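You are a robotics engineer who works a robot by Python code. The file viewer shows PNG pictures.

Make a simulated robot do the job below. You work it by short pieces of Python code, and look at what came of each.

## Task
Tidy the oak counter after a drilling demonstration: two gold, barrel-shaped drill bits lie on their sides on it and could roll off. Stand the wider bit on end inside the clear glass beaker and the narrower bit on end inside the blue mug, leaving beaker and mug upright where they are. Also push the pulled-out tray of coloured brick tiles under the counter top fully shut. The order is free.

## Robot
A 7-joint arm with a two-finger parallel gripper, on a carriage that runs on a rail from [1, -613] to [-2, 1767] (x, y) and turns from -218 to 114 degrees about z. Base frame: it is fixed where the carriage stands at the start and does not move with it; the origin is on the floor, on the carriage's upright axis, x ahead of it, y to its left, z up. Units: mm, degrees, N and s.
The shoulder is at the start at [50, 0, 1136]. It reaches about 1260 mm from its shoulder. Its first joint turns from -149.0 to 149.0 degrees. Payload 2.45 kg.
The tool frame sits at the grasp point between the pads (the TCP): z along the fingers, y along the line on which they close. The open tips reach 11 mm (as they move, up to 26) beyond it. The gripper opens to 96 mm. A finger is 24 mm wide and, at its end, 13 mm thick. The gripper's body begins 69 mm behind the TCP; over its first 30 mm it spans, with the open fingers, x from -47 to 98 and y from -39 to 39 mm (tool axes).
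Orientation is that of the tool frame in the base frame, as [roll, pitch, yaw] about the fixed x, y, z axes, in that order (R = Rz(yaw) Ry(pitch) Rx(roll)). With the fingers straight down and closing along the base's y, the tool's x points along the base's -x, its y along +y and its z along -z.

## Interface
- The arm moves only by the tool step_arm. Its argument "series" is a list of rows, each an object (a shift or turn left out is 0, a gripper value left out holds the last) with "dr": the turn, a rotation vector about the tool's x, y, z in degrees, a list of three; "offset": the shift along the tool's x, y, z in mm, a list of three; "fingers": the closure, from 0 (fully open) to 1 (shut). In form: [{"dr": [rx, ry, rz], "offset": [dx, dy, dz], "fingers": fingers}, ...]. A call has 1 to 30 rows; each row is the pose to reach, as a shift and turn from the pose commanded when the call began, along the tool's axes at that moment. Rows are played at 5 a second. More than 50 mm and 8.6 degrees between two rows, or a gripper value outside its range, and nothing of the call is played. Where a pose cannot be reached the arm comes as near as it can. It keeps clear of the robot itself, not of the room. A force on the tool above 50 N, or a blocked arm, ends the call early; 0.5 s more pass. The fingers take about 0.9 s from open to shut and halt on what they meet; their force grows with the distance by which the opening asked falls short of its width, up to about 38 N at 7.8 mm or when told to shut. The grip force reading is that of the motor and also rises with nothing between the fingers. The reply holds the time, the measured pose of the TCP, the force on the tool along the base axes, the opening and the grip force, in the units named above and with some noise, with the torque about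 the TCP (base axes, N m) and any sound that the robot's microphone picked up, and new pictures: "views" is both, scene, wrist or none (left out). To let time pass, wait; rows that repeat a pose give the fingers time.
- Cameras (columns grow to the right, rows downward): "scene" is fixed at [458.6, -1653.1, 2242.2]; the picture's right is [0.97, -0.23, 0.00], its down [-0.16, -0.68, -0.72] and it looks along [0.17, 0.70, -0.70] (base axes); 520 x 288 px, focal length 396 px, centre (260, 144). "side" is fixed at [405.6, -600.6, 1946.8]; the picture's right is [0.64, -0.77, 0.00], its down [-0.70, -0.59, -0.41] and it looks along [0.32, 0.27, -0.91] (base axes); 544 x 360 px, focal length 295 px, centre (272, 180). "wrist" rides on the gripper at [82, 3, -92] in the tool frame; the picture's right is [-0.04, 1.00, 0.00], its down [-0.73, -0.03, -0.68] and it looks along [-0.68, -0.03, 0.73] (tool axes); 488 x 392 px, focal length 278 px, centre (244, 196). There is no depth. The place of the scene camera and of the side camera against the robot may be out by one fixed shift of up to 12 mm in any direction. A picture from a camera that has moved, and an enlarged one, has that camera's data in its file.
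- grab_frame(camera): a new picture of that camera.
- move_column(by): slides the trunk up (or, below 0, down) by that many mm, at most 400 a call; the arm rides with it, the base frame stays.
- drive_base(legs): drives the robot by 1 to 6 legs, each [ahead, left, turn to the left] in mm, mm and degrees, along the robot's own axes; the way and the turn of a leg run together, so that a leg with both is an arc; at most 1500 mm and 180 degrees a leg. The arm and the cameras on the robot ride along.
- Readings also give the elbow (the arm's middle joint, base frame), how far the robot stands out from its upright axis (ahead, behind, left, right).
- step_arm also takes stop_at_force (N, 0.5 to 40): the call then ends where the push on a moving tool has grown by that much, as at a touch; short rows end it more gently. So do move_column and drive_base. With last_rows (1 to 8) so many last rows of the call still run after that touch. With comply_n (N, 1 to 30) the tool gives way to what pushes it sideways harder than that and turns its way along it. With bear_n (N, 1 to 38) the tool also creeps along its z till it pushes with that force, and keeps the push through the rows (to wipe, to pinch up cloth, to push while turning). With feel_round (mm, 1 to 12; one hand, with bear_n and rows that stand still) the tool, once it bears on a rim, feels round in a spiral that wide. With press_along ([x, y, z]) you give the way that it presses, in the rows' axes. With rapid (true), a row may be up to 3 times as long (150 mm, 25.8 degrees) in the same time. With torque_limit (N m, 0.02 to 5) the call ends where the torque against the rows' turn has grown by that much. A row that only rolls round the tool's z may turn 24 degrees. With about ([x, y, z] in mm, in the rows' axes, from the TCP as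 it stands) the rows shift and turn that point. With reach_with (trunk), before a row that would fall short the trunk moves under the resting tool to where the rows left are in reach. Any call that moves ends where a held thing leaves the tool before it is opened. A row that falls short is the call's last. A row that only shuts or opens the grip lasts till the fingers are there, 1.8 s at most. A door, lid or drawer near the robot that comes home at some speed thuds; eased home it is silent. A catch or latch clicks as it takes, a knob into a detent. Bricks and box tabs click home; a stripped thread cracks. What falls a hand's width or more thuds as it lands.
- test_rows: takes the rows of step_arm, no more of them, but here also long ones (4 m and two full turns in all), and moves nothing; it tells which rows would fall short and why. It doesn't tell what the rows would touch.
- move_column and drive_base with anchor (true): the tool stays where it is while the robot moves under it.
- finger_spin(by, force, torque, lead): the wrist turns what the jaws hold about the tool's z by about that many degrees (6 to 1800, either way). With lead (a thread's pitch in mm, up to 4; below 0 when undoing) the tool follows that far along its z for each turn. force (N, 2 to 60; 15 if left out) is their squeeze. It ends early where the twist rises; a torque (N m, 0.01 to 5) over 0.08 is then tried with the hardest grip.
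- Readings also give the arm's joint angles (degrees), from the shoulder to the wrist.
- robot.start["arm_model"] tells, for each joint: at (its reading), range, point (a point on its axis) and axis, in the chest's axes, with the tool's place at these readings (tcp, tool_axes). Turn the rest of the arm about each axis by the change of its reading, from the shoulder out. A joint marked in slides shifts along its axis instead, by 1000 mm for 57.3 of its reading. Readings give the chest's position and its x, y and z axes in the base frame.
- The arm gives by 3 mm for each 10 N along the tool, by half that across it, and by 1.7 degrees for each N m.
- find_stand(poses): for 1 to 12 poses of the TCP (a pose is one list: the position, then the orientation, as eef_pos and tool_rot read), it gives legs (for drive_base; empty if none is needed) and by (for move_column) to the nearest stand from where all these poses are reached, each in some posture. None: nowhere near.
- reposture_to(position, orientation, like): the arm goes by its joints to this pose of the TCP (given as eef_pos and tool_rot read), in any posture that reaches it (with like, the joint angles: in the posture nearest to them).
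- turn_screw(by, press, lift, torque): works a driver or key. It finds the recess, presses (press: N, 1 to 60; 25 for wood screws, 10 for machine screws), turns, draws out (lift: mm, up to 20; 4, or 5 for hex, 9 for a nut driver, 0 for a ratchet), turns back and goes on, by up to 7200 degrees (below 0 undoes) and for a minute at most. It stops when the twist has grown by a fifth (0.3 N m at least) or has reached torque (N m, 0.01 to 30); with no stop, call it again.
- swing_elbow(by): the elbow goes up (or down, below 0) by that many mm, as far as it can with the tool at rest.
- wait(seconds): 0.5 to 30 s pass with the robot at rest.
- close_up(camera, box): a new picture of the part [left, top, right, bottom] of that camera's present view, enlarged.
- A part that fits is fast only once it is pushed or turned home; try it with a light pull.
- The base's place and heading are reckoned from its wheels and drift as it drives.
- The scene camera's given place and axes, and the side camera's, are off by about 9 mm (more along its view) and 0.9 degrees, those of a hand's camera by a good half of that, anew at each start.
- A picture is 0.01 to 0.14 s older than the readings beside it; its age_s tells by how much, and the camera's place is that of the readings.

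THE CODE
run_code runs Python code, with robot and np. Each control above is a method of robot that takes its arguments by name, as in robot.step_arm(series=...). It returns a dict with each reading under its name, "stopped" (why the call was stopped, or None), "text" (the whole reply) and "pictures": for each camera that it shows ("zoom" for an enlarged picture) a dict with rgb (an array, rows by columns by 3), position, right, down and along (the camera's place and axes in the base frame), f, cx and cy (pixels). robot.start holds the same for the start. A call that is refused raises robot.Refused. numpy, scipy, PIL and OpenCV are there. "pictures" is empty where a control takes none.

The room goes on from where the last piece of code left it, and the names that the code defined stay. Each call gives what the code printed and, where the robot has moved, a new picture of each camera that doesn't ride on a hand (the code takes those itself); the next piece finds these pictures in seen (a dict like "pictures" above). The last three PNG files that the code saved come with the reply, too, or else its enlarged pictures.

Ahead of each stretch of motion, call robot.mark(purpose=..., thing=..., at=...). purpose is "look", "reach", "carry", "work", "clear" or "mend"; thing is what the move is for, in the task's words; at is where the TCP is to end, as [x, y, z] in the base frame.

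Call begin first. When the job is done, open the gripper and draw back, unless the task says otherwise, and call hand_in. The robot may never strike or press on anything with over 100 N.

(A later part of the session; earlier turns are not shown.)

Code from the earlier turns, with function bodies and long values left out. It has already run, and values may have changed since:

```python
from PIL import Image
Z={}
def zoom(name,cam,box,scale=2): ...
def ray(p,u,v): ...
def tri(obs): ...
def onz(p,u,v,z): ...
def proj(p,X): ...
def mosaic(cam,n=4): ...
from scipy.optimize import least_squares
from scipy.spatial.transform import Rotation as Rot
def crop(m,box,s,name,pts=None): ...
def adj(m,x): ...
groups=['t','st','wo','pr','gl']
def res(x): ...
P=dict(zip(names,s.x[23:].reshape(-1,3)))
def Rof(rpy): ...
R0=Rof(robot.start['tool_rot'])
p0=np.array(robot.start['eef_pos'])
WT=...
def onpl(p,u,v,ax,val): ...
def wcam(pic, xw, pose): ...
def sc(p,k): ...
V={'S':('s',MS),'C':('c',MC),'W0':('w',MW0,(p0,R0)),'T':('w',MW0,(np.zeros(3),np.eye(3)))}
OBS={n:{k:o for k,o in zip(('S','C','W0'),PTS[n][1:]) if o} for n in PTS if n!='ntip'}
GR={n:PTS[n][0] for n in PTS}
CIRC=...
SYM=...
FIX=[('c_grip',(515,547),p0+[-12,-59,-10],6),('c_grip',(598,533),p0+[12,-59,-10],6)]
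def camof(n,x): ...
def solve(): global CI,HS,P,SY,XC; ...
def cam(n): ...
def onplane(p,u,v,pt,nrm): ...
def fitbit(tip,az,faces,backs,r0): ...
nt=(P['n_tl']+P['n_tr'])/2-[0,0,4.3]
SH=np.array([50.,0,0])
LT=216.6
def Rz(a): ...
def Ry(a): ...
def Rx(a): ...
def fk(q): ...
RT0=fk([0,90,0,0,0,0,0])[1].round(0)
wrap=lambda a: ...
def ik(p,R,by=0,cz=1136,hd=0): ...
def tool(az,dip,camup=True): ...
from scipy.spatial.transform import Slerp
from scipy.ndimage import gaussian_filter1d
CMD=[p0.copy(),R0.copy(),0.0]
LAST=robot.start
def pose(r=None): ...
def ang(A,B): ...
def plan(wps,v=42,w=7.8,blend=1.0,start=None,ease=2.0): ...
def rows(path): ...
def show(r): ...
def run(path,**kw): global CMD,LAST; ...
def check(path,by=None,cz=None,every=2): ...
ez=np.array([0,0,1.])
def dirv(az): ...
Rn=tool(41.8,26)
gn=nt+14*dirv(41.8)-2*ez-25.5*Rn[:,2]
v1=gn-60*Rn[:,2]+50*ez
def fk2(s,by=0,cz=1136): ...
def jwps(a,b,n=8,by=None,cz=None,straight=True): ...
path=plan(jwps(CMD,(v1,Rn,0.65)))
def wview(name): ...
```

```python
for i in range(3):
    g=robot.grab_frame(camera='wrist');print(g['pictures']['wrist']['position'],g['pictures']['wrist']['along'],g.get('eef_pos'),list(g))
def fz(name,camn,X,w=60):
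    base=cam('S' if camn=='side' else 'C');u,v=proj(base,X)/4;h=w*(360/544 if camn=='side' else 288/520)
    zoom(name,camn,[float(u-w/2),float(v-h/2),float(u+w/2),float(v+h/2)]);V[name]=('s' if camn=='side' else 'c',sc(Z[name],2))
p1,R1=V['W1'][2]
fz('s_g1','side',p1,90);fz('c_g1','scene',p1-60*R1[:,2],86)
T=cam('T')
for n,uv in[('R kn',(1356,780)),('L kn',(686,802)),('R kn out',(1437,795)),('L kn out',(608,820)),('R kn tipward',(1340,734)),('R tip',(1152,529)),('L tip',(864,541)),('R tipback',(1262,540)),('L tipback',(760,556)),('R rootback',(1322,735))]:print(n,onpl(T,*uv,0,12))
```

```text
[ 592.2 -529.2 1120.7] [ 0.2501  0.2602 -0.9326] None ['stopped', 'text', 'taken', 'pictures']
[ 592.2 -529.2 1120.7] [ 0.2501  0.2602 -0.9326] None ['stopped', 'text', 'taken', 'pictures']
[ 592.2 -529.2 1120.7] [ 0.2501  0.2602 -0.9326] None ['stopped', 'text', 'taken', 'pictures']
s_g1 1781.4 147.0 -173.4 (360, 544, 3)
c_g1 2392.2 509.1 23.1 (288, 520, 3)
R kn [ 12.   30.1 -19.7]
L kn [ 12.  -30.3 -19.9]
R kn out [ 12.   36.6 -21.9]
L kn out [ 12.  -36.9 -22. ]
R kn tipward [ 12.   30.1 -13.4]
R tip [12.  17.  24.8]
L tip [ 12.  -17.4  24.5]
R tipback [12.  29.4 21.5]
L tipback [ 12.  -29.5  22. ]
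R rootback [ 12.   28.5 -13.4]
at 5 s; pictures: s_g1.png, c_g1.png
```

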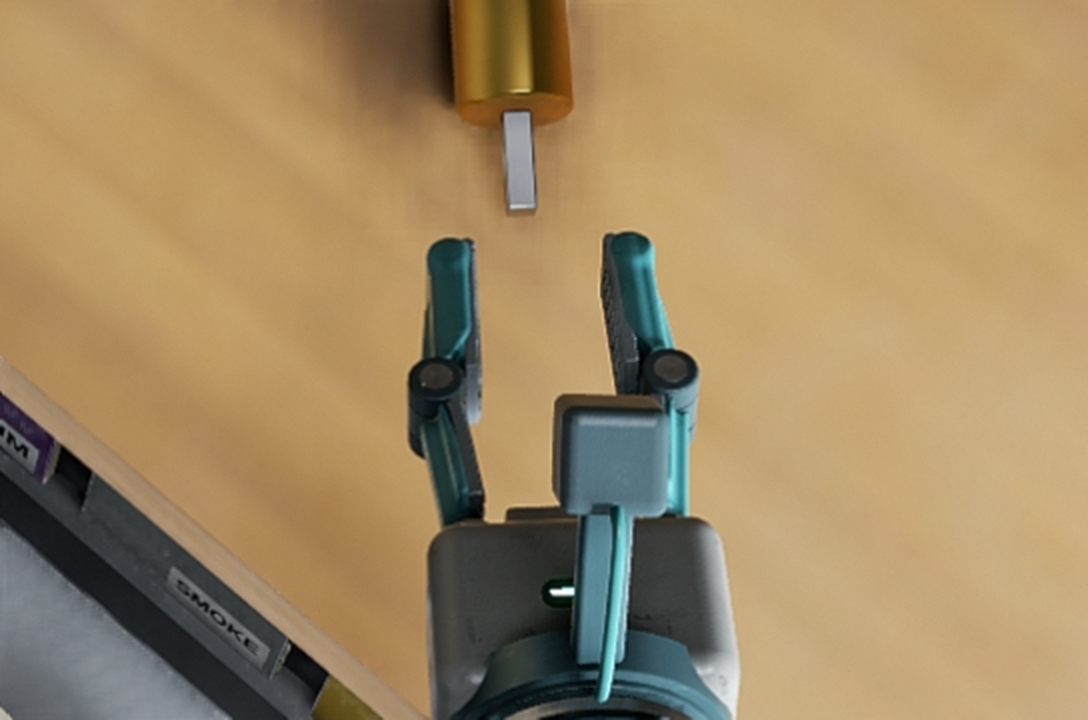

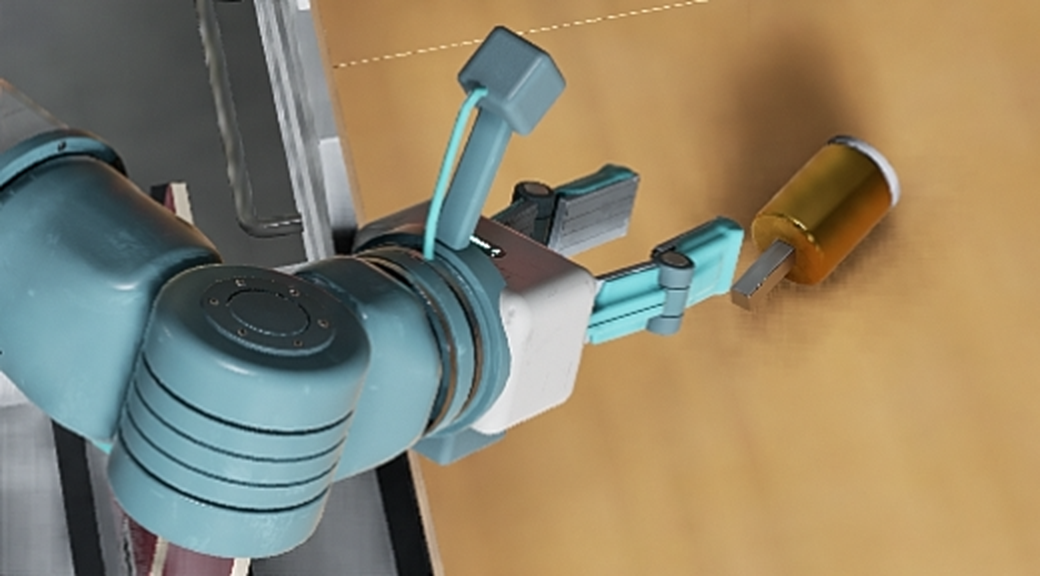

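```python
OBS['n_tl']['W1']=(992,628);OBS['n_tr']['W1']=(1036,626);OBS['n_bl']['W1']=(989,503);OBS['n_br']['W1']=(1030,501);OBS['seamf']['W1']=(56,614)
OBS['kL1']={'W1':(686,802),'s_g1':(435,376),'c_g1':(533,189)}
OBS['kR1']={'W1':(1356,780),'s_g1':(671,369),'c_g1':(675,260)}
OBS['tr_c0']={'S':(688,964),'C':(676,668),'W1':(12,921)}
OBS['tr_c1']={'S':(697,954),'C':(686,667),'W1':(38,900)}
OBS['tile1']['W1']=(119,753)
solve()
for n in('kL1','kR1'):print(R1.T@(P[n]-p1))
print(P['tile1'])
```

```text
big tr_c0 C [-0.6 -5.1]
  big tr_c1 C [-0.2 -5.5]
cost 48.5
[[ 13.22   5.18  -6.21   0.5    0.46  -0.08]
 [ 17.87   2.91 -20.65   0.27   0.27  -0.83]
 [ -1.61  -4.67  -0.75   0.03  -0.03   0.12]]
{'t': np.float64(904.1), 'st': np.float64(912.3), 'wo': np.float64(911.9), 'pr': np.float64(911.7), 'gl': np.float64(909.7)}
{'beaker': array([ 767.5, -258.8,  988.1,   34.7]), 'mug': array([1173.3, -382.1, 1004. ,   37.9])}
seamf [ 541.8 -277.1  904.1]
seamb [1451.7 -276.5  904.1]
n_tl [ 665.3 -454.4  929. ]
n_tr [ 670.8 -461.   929.7]
n_bl [ 687.1 -435.   928.5]
n_br [ 692.5 -441.4  929.5]
w_tl [1058.8  -29.1  939.7]
w_tr [1062.2  -36.7  940. ]
tr_c0 [342.3 -16.9 547.6]
tr_c1 [356.9 -14.7 544.2]
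[ 12.3025703  -30.34223605 -19.72777223]
[ 11.88324682  30.1588858  -19.06625675]
[ 473.18707777 -103.33822826  681.46098681]
at 5 s; pictures: none, as the robot has not moved
```

```python
del OBS['tr_c0']['C'],OBS['tr_c1']['C']
EXTRA=lambda Pp,hs,c,x:[((Pp['n_tl'][2]+Pp['n_tr'][2]+Pp['n_bl'][2]+Pp['n_br'][2])/4-hs['t']-21.6)/.5,((Pp['w_tl'][2]+Pp['w_tr'][2])/2-hs['t']-32)/.7]
DRIFT={}
def solve():
    global XC,P,CI,HS,SY,DR
    names=list(OBS);cn=list(CIRC);dn=sorted(set(DRIFT.values()))
    X0=np.array([tri([(camof(k,XC),*o) for k,o in OBS[n].items()])[0] for n in names])
    c0=np.array([CI[n] for n in cn]);s0=SY.copy()
    def un(x):
        i=23;Pp=x[i:i+X0.size].reshape(-1,3);i+=X0.size;c=x[i:i+c0.size].reshape(-1,4);i+=c0.size
        sy=x[i:i+s0.size].reshape(-1,3);i+=s0.size
        return dict(zip(groups,x[18:23])),dict(zip(names,Pp)),dict(zip(cn,c)),sy,dict(zip(dn,x[i:].reshape(-1,3)))
    def res(x,lab=None):
        r=[];cs={k:camof(k,x) for k in V};hs,Pp,c,sy,dr=un(x)
        for k,d in DRIFT.items():
            cs[k]=adj(cs[k],np.r_[Rz(dr[d][2])@cs[k]['position']-cs[k]['position']+[dr[d][0],dr[d][1],0],0,0,dr[d][2]])
        for d in dr.values():r+=list(d/[2,5,.3])
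        for n,X in Pp.items():
            for k,o in OBS[n].items():
                sg=4 if n=='knot' else (2 if k not in('S','C') else 1.2)
                e=(proj(cs[k],X)-o)/sg;r+=list(e)
                if lab and np.abs(e).max()>1.5:print('  big',n,k,(e*sg).round(1))
            if GR.get(n): r.append((X[2]-hs[GR[n]])/0.3)
        for n,cc in c.items():
            for k,l in CIRC[n].items():
                for o in l:r.append((np.linalg.norm(onz(cs[k],*o,cc[2])[:2]-cc[:2])-cc[3])/0.5)
        for (a,b),X in zip(SYM,sy):
            r+=list((proj(cs['T'],X)-a)/3)+list((proj(cs['T'],X*[1,-1,1])-b)/3)
        r+=[(sy[i,1]-48.1)/.3 for i in range(4)]+[(sy[0,0]+sy[1,0])/1,(sy[2,0]+sy[3,0])/1,(sy[0,2]-11)/1,(sy[1,2]-11)/1]
        for k,o,X,sg in FIX:r+=list((proj(cs[k],X)-o)/sg)
        r+=EXTRA(Pp,hs,c,x)
        for i,(a,b) in enumerate([(8,.55),(8,.55),(3,.3)]):
            r+=list(x[6*i:6*i+3]/a)+list(x[6*i+3:6*i+6]/b)
        return np.array(r)
    s=least_squares(res,np.r_[XC,[HS[g] for g in groups],X0.ravel(),c0.ravel(),s0.ravel(),np.zeros(3*len(dn))],loss='soft_l1',f_scale=2)
    res(s.x,True)
    XC=s.x[:18];HS,P,CI,SY,DR=un(s.x)
    print('cost',round(s.cost,1));print(XC.reshape(3,6).round(2));print({k:round(float(v),1) for k,v in HS.items()});print({k:v.round(1) for k,v in CI.items()},DR)
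    for n in P:
        if n[:2] in('n_','w_','se','tr'):print(n,P[n].round(1))
solve()
```

```text
cost 32.8
[[ 10.01   8.14  -6.64   0.34   0.25  -0.06]
 [ 16.35   3.36 -14.45   0.08   0.17  -0.79]
 [ -1.48  -4.52  -0.72   0.06  -0.07   0.17]]
{'t': 905.6, 'st': 911.0, 'wo': 911.4, 'pr': 907.8, 'gl': 909.6}
{'beaker': array([ 768.2, -257.7,  986.4,   34.8]), 'mug': array([1175.5, -380.8, 1003.1,   38. ])} {}
seamf [ 541.9 -278.4  905.5]
seamb [1453.3 -276.3  905.6]
n_tl [ 666.  -453.8  927.1]
n_tr [ 671.6 -460.5  927.9]
n_bl [ 688.  -434.3  926.7]
n_br [ 693.3 -440.8  927.7]
w_tl [1060.5  -27.2  937.5]
w_tr [1064.   -34.9  937.8]
tr_c0 [344.6 -21.8 555.3]
tr_c1 [359.3 -20.1 552.6]
at 5 s; pictures: none, as the robot has not moved
```

```python
robot.mark(purpose='reach',thing='narrower drill bit',at=[float(x) for x in gn])
r=robot.drive_base(legs=[[0,-320,0]],anchor=True);LAST=r;show(r);print(r['text'])
m=wview('W2')
for n in('n_tl','n_tr','n_bl','n_br','seamf'):print(n,proj(cam('W2'),P[n]).round(0))
```

```text
stopped None; time 12.0; eef_pos [624.8, -502.8, 1007.4]; tool_rot [179.8, -63.9, 41.8]; wrist_force [-0.2, 0.5, 1.0]; ft_torque [0.02, -0.01, -0.02]; gripper_width 33.8; grip_force 0.1; joint angles [35.6, 86.4, 2.0, 2.0, 63.9, -77.1, 92.3]; robot x, y, heading [-1.5, -321.6, 0.0]; chest position [0.5, -323.3, 1135.3]; 
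{}
meas-cmd [-1.1 -5.8 -0.7] [-0.13  0.02 -0.18]
time: 12.0
eef_pos: [624.8, -502.8, 1007.4]
tool_rot: [179.8, -63.9, 41.8]
wrist_force: [-0.2, 0.5, 1.0]
ft_torque: [0.02, -0.01, -0.02]
gripper_width: 33.8
grip_force: 0.1
joint angles: [35.6, 86.4, 2.0, 2.0, 63.9, -77.1, 92.3]
elbow: [397.1, -573.5, 1111.0]
trunk travel left (down, up): [-641.0, 69.0]
robot x, y, heading: [-1.5, -321.6, 0.0]
stands out: [666.0, 218.0, 2301.0, 500.0]
chest position: [0.5, -323.3, 1135.3]
chest axes: [[1.0, -0.0025, 0.0], [0.0025, 1.0, -0.0002], [0.0, 0.0002, 1.0]]
W2 [ 622.8 -502.  1007.4] [-179.92  -63.82   41.65]
n_tl [972. 610.]
n_tr [1015.  607.]
n_bl [970. 487.]
n_br [1010.  484.]
seamf [ 48. 597.]
at 12 s; pictures: scene, side, W2.png
```

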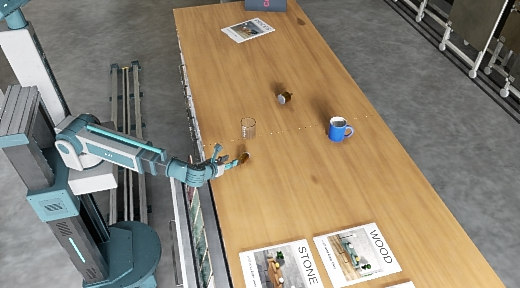

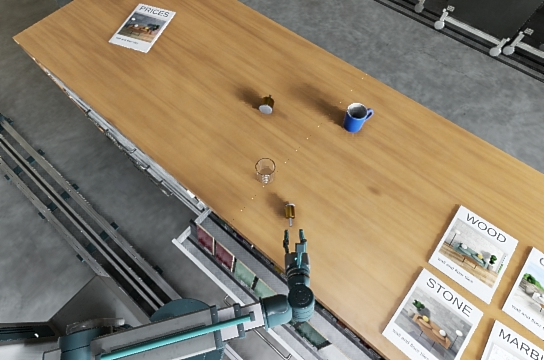

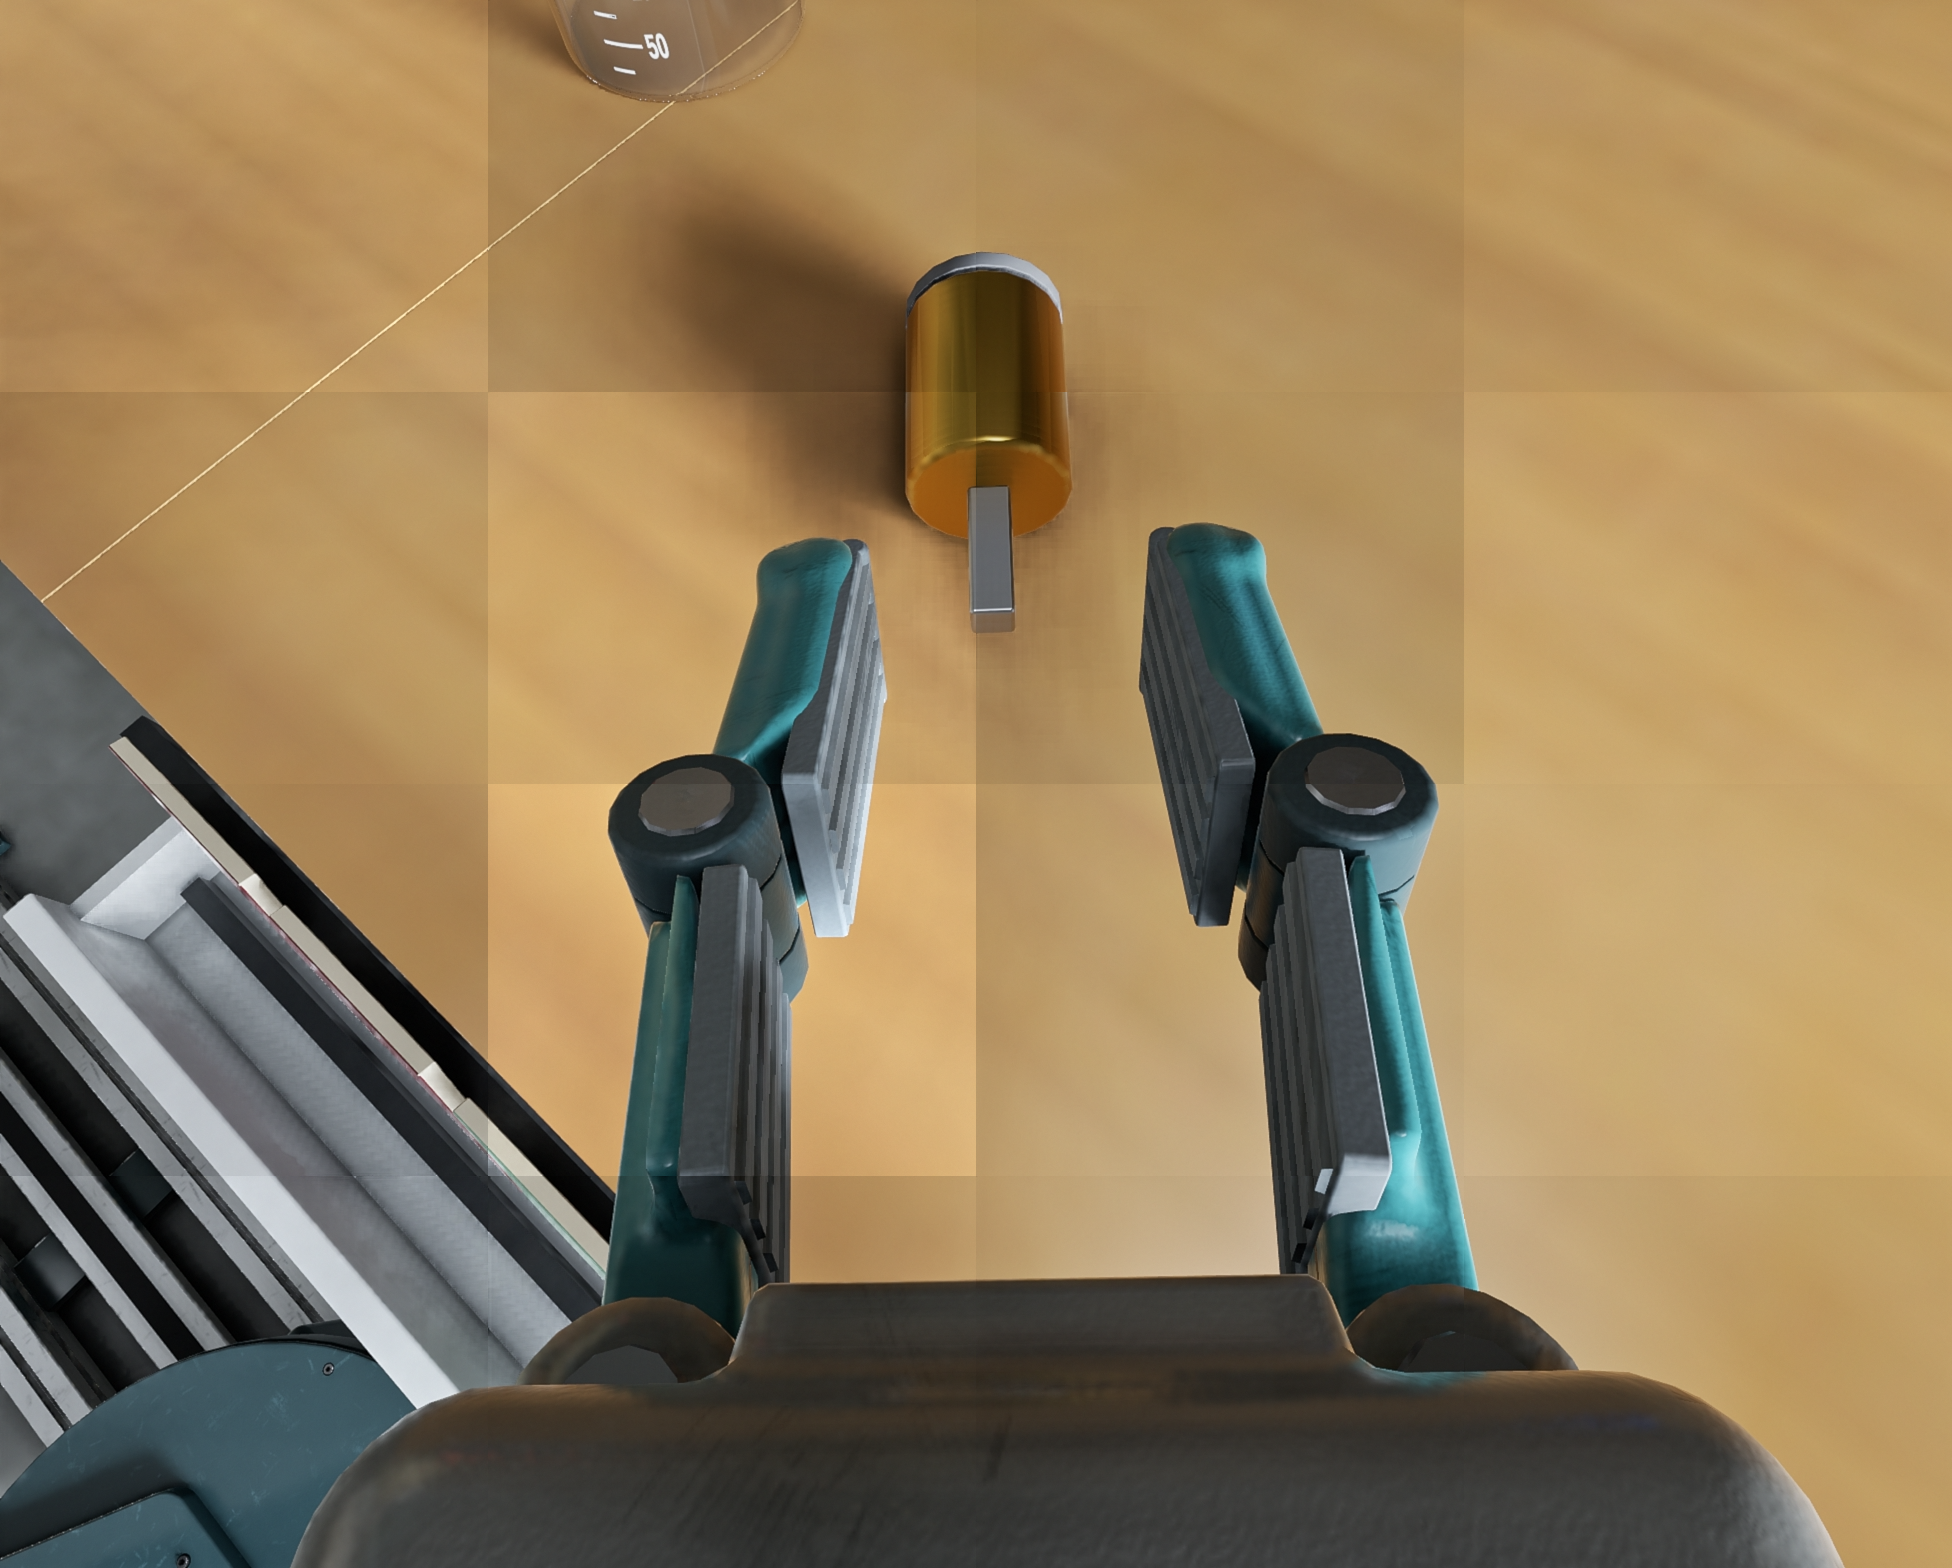

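```python
def truepose():
    m=robot.grab_frame(camera='wrist')['pictures']['wrist']
    Rc=np.stack([m[k] for k in('right','down','along')],1);Rt=np.stack([WT[k] for k in('right','down','along')],1)
    R=Rot.from_matrix(Rc@Rt.T).as_matrix();return m['position']-R@WT['position'],R
CMD=[*truepose(),0.65]
nt=(P['n_tl']+P['n_tr'])/2-4.3*ez;nb=(P['n_bl']+P['n_br'])/2-4.3*ez
azn=np.degrees(np.arctan2(*(nb-nt)[1::-1]));print(nt,azn)
Rn=tool(azn,26);gn=nt+15*dirv(azn)-2*ez-25.3*Rn[:,2];print(gn)
path=plan([(gn-12*Rn[:,2]+3*ez,Rn,0.72),(gn+1.5*ez,Rn,0.72)],v=22)
r=run(path)
m=wview('W3');p3,R3=V['W3'][2]
for n in('n_tl','n_tr','n_bl','n_br'):print(n,proj(cam('W3'),P[n]).round(0),(R3.T@(P[n]-p3)).round(1))
fz('c_g3','scene',p3-40*R3[:,2],70)
```

```text
[ 668.81167739 -457.1201122   923.19654675] 41.87271161965451
[ 663.04862504 -462.28605097  932.28733677]
stopped None; time 14.0; eef_pos [664.8, -462.1, 934.3]; tool_rot [179.8, -63.8, 41.8]; wrist_force [-0.5, 0.6, -0.7]; ft_torque [0.0, 0.0, 0.02]; gripper_width 27.3; grip_force 0.0; joint angles [29.6, 78.8, 2.6, 2.6, 66.1, -68.6, 87.7]; robot x, y, heading [-1.5, -321.6, 0.0]; chest position [0.5, -323.4, 1135.3]; 
{"joints allow a turn about the tool's z of": [80.0, -260.0]}
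meas-cmd [1.8 0.2 0.5] [-0.2   0.09 -0.25]
W3 [ 664.8 -462.8  932.6] [-179.74  -63.84   41.39]
n_tl [964. 716.] [-1.8 -5.9  8.6]
n_tr [1038.  713.] [-1.3  2.7  8. ]
n_bl [961. 508.] [10.7 -5.9 35.1]
n_br [1027.  502.] [11.5  2.5 34.4]
c_g3 2936.7 473.0 -26.0 (288, 520, 3)
at 14 s; pictures: scene, side, W3.png, c_g3.png
```

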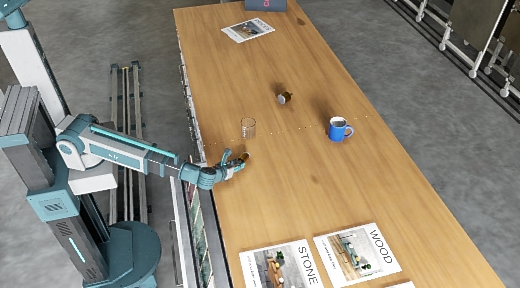

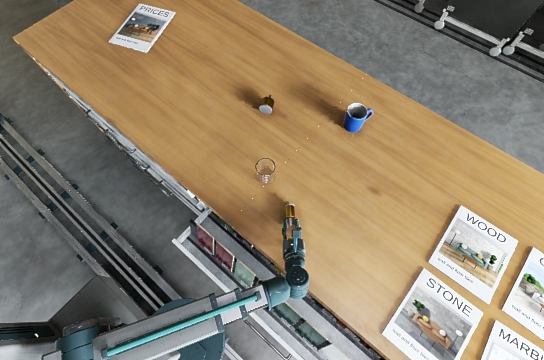

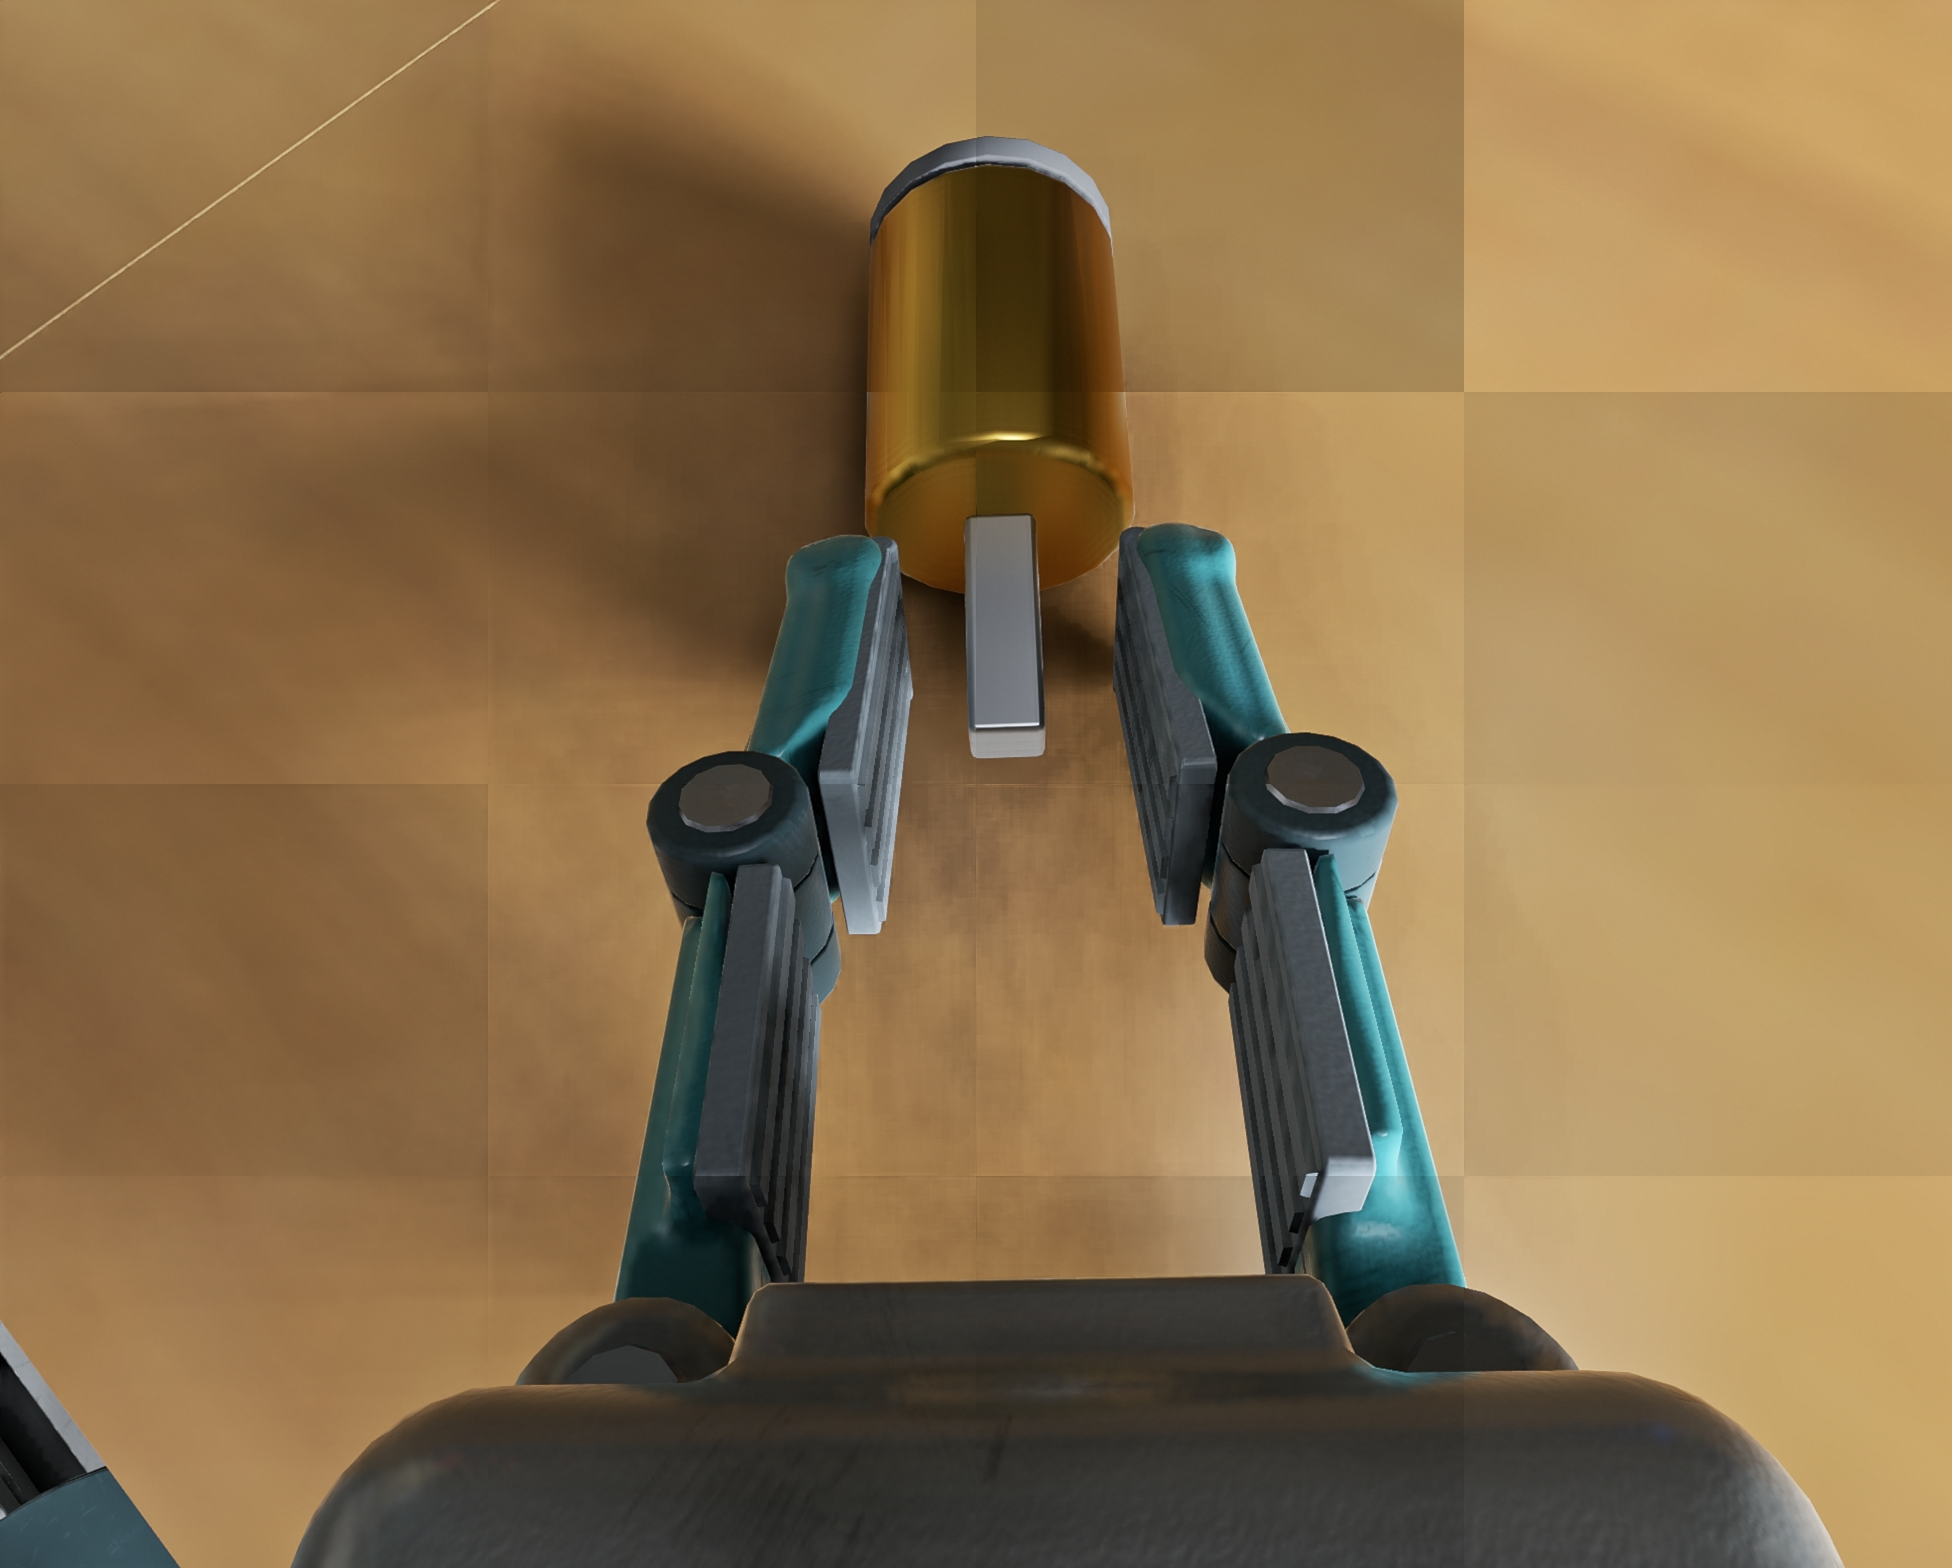

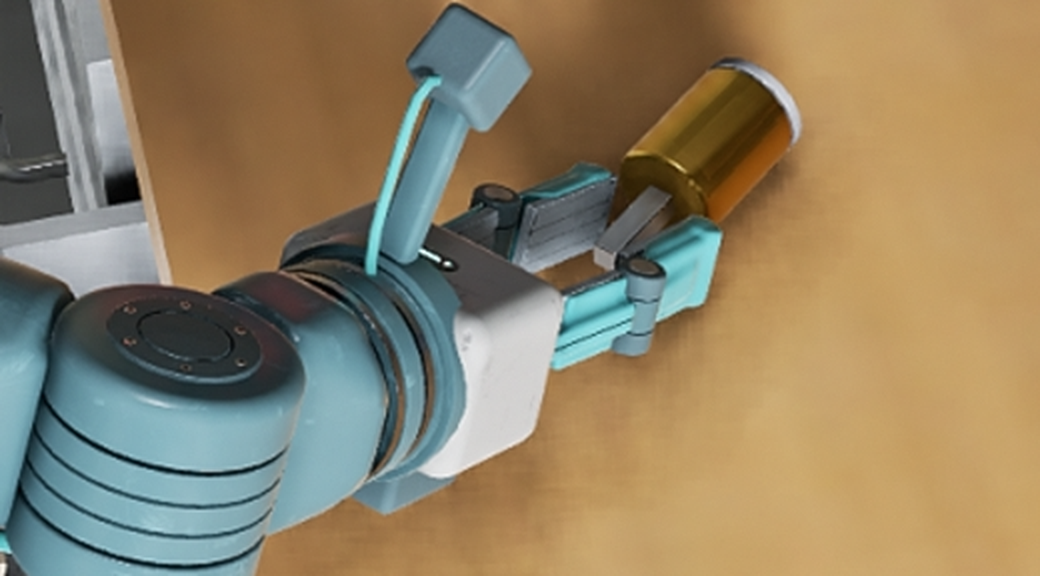

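```python
pc=CMD[0]-0.8*CMD[1][:,1]
r=run([(pc,CMD[1],0.85),(pc,CMD[1],1.0)])
tipn=np.array([-5.6,0,9.2]);an=np.array([np.sin(np.radians(26.1)),0,np.cos(np.radians(26.1))])
Rm=tool(-3,64,False);mug=CI['mug']
pre=np.array([mug[0]-2,mug[1],1110.])
up=(CMD[0]+[15,3,60],CMD[1],1.0)
w=jwps(up,(pre,Rm,1.0),n=10)
w=[(q[0]+ez*45*np.sin(np.pi*(i+1)/10),q[1],1.0) for i,q in enumerate(w)]
path=plan([up]+w);check(path)
print([ (q[0]+q[1]@(tipn+79*an)).round(0).tolist() for q in path[::2]])
print(robot.test_rows(series=rows(path))['text'])
g=robot.close_up(camera='wrist',box=[130,20,374,216])
```

```text
stopped None; time 15.4; eef_pos [664.6, -462.8, 932.8]; tool_rot [179.9, -63.8, 41.7]; wrist_force [-1.0, -0.4, -1.0]; ft_torque [-0.04, -0.02, -0.02]; gripper_width 9.1; grip_force 38.1; joint angles [29.6, 78.8, 2.6, 2.6, 66.0, -68.6, 87.7]; robot x, y, heading [-1.5, -321.6, 0.0]; chest position [0.6, -323.4, 1135.3]; 
{"joints allow a turn about the tool's z of": [80.0, -260.0]}
meas-cmd [ 2.1 -1.1 -1. ] [-0.17  0.12 -0.26]
23 rows
0 [ 666. -461.  943.] [ 0.67  0.6  -0.44] [ 30.  80. 550.  66. -69.  88.] 1.0
2 [ 693. -456.  995.] [ 0.65  0.6  -0.47] [ 28.  86. 568.  62. -71.  91.] 1.0
4 [ 741. -449. 1026.] [ 0.61  0.58 -0.55] [ 24.  91. 613.  55. -72.  86.] 1.0
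6 [ 791. -441. 1049.] [ 0.56  0.55 -0.62] [ 21.  94. 665.  48. -74.  79.] 1.0
8 [ 841. -433. 1070.] [ 0.52  0.5  -0.7 ] [ 18.  97. 718.  41. -75.  70.] 1.0
10 [ 892. -425. 1087.] [ 0.48  0.44 -0.76] [ 15.  99. 772.  34. -76.  60.] 1.0
12 [ 942. -417. 1100.] [ 0.46  0.37 -0.81] [ 12. 100. 824.  28. -77.  50.] 1.0
14 [ 993. -409. 1108.] [ 0.44  0.29 -0.85] [ 10. 100. 876.  22. -77.  39.] 1.0
16 [1044. -401. 1112.] [ 0.43  0.21 -0.88] [  8. 100. 925.  16. -77.  28.] 1.0
18 [1096. -393. 1113.] [ 0.42  0.12 -0.9 ] [  6. 100. 974.   9. -76.  17.] 1.0
20 [1147. -385. 1111.] [ 0.43  0.02 -0.9 ] [   4.  100. 1021.    3.  -74.    6.] 1.0
22 [1173. -381. 1110.] [ 0.44 -0.02 -0.9 ] [   3.   99. 1044.   -0.  -73.    0.] 1.0
[[729.0, -404.0, 934.0], [754.0, -397.0, 983.0], [794.0, -386.0, 1005.0], [837.0, -376.0, 1019.0], [879.0, -368.0, 1029.0], [921.0, -364.0, 1036.0], [965.0, -362.0, 1038.0], [1010.0, -363.0, 1038.0], [1056.0, -367.0, 1035.0], [1105.0, -372.0, 1031.0], [1156.0, -378.0, 1027.0], [1182.0, -381.0, 1025.0]]
every row is in reach
at 15 s; pictures: scene, side, 139_zoom.png
```

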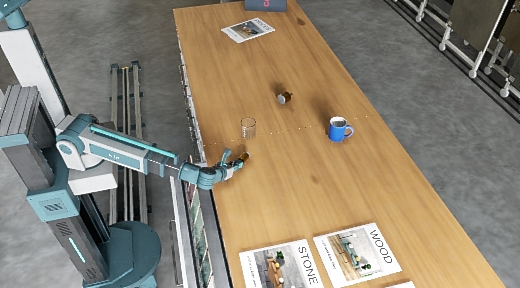

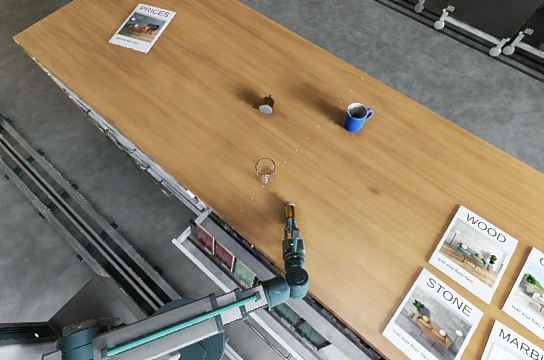

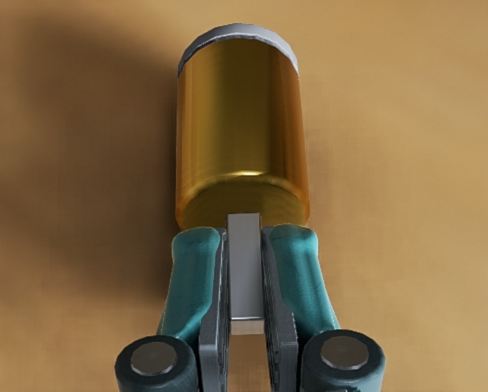

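```python
robot.mark(purpose='carry',thing='narrower drill bit into the blue mug',at=[float(mug[0]),float(mug[1]),995.])
r=run(path)
m=wview('W4');p4,R4=V['W4'][2]
fz('c_g4','scene',p4-80*ez,110);fz('s_g4','side',p4-80*ez,90)
th=np.radians(np.arange(0,360,45));print(proj(cam('W4'),np.c_[mug[0]+mug[3]*np.cos(th),mug[1]+mug[3]*np.sin(th),mug[2]+0*th]).round(0))
```

```text
stopped None; time 20.7; eef_pos [1175.7, -381.3, 1109.1]; tool_rot [179.9, 26.2, 176.9]; wrist_force [-0.4, -0.4, -0.5]; ft_torque [-0.01, 0.01, 0.02]; gripper_width 9.1; grip_force 37.8; joint angles [2.8, 99.3, 16.8, 16.8, 0.0, -73.1, 0.2]; robot x, y, heading [-1.5, -321.6, 0.0]; chest position [0.7, -323.4, 1135.3]; 
{"joints allow a turn about the tool's z of": [170.0, -170.0]}
meas-cmd [ 2.2 -0.5 -0.9] [ 0.08 -0.2  -0.06]
W4 [1176.5 -380.7 1109.7] [179.95  26.21 176.81]
c_g4 1867.9 -115.3 268.6 (288, 520, 3)
s_g4 1781.4 -257.1 624.6 (360, 544, 3)
[[1009.  272.]
 [1168.  205.]
 [1261.   38.]
 [1199. -173.]
 [ 966. -260.]
 [ 758. -121.]
 [ 734.   92.]
 [ 846.  234.]]
at 21 s; pictures: scene, side, W4.png, c_g4.png, s_g4.png
```

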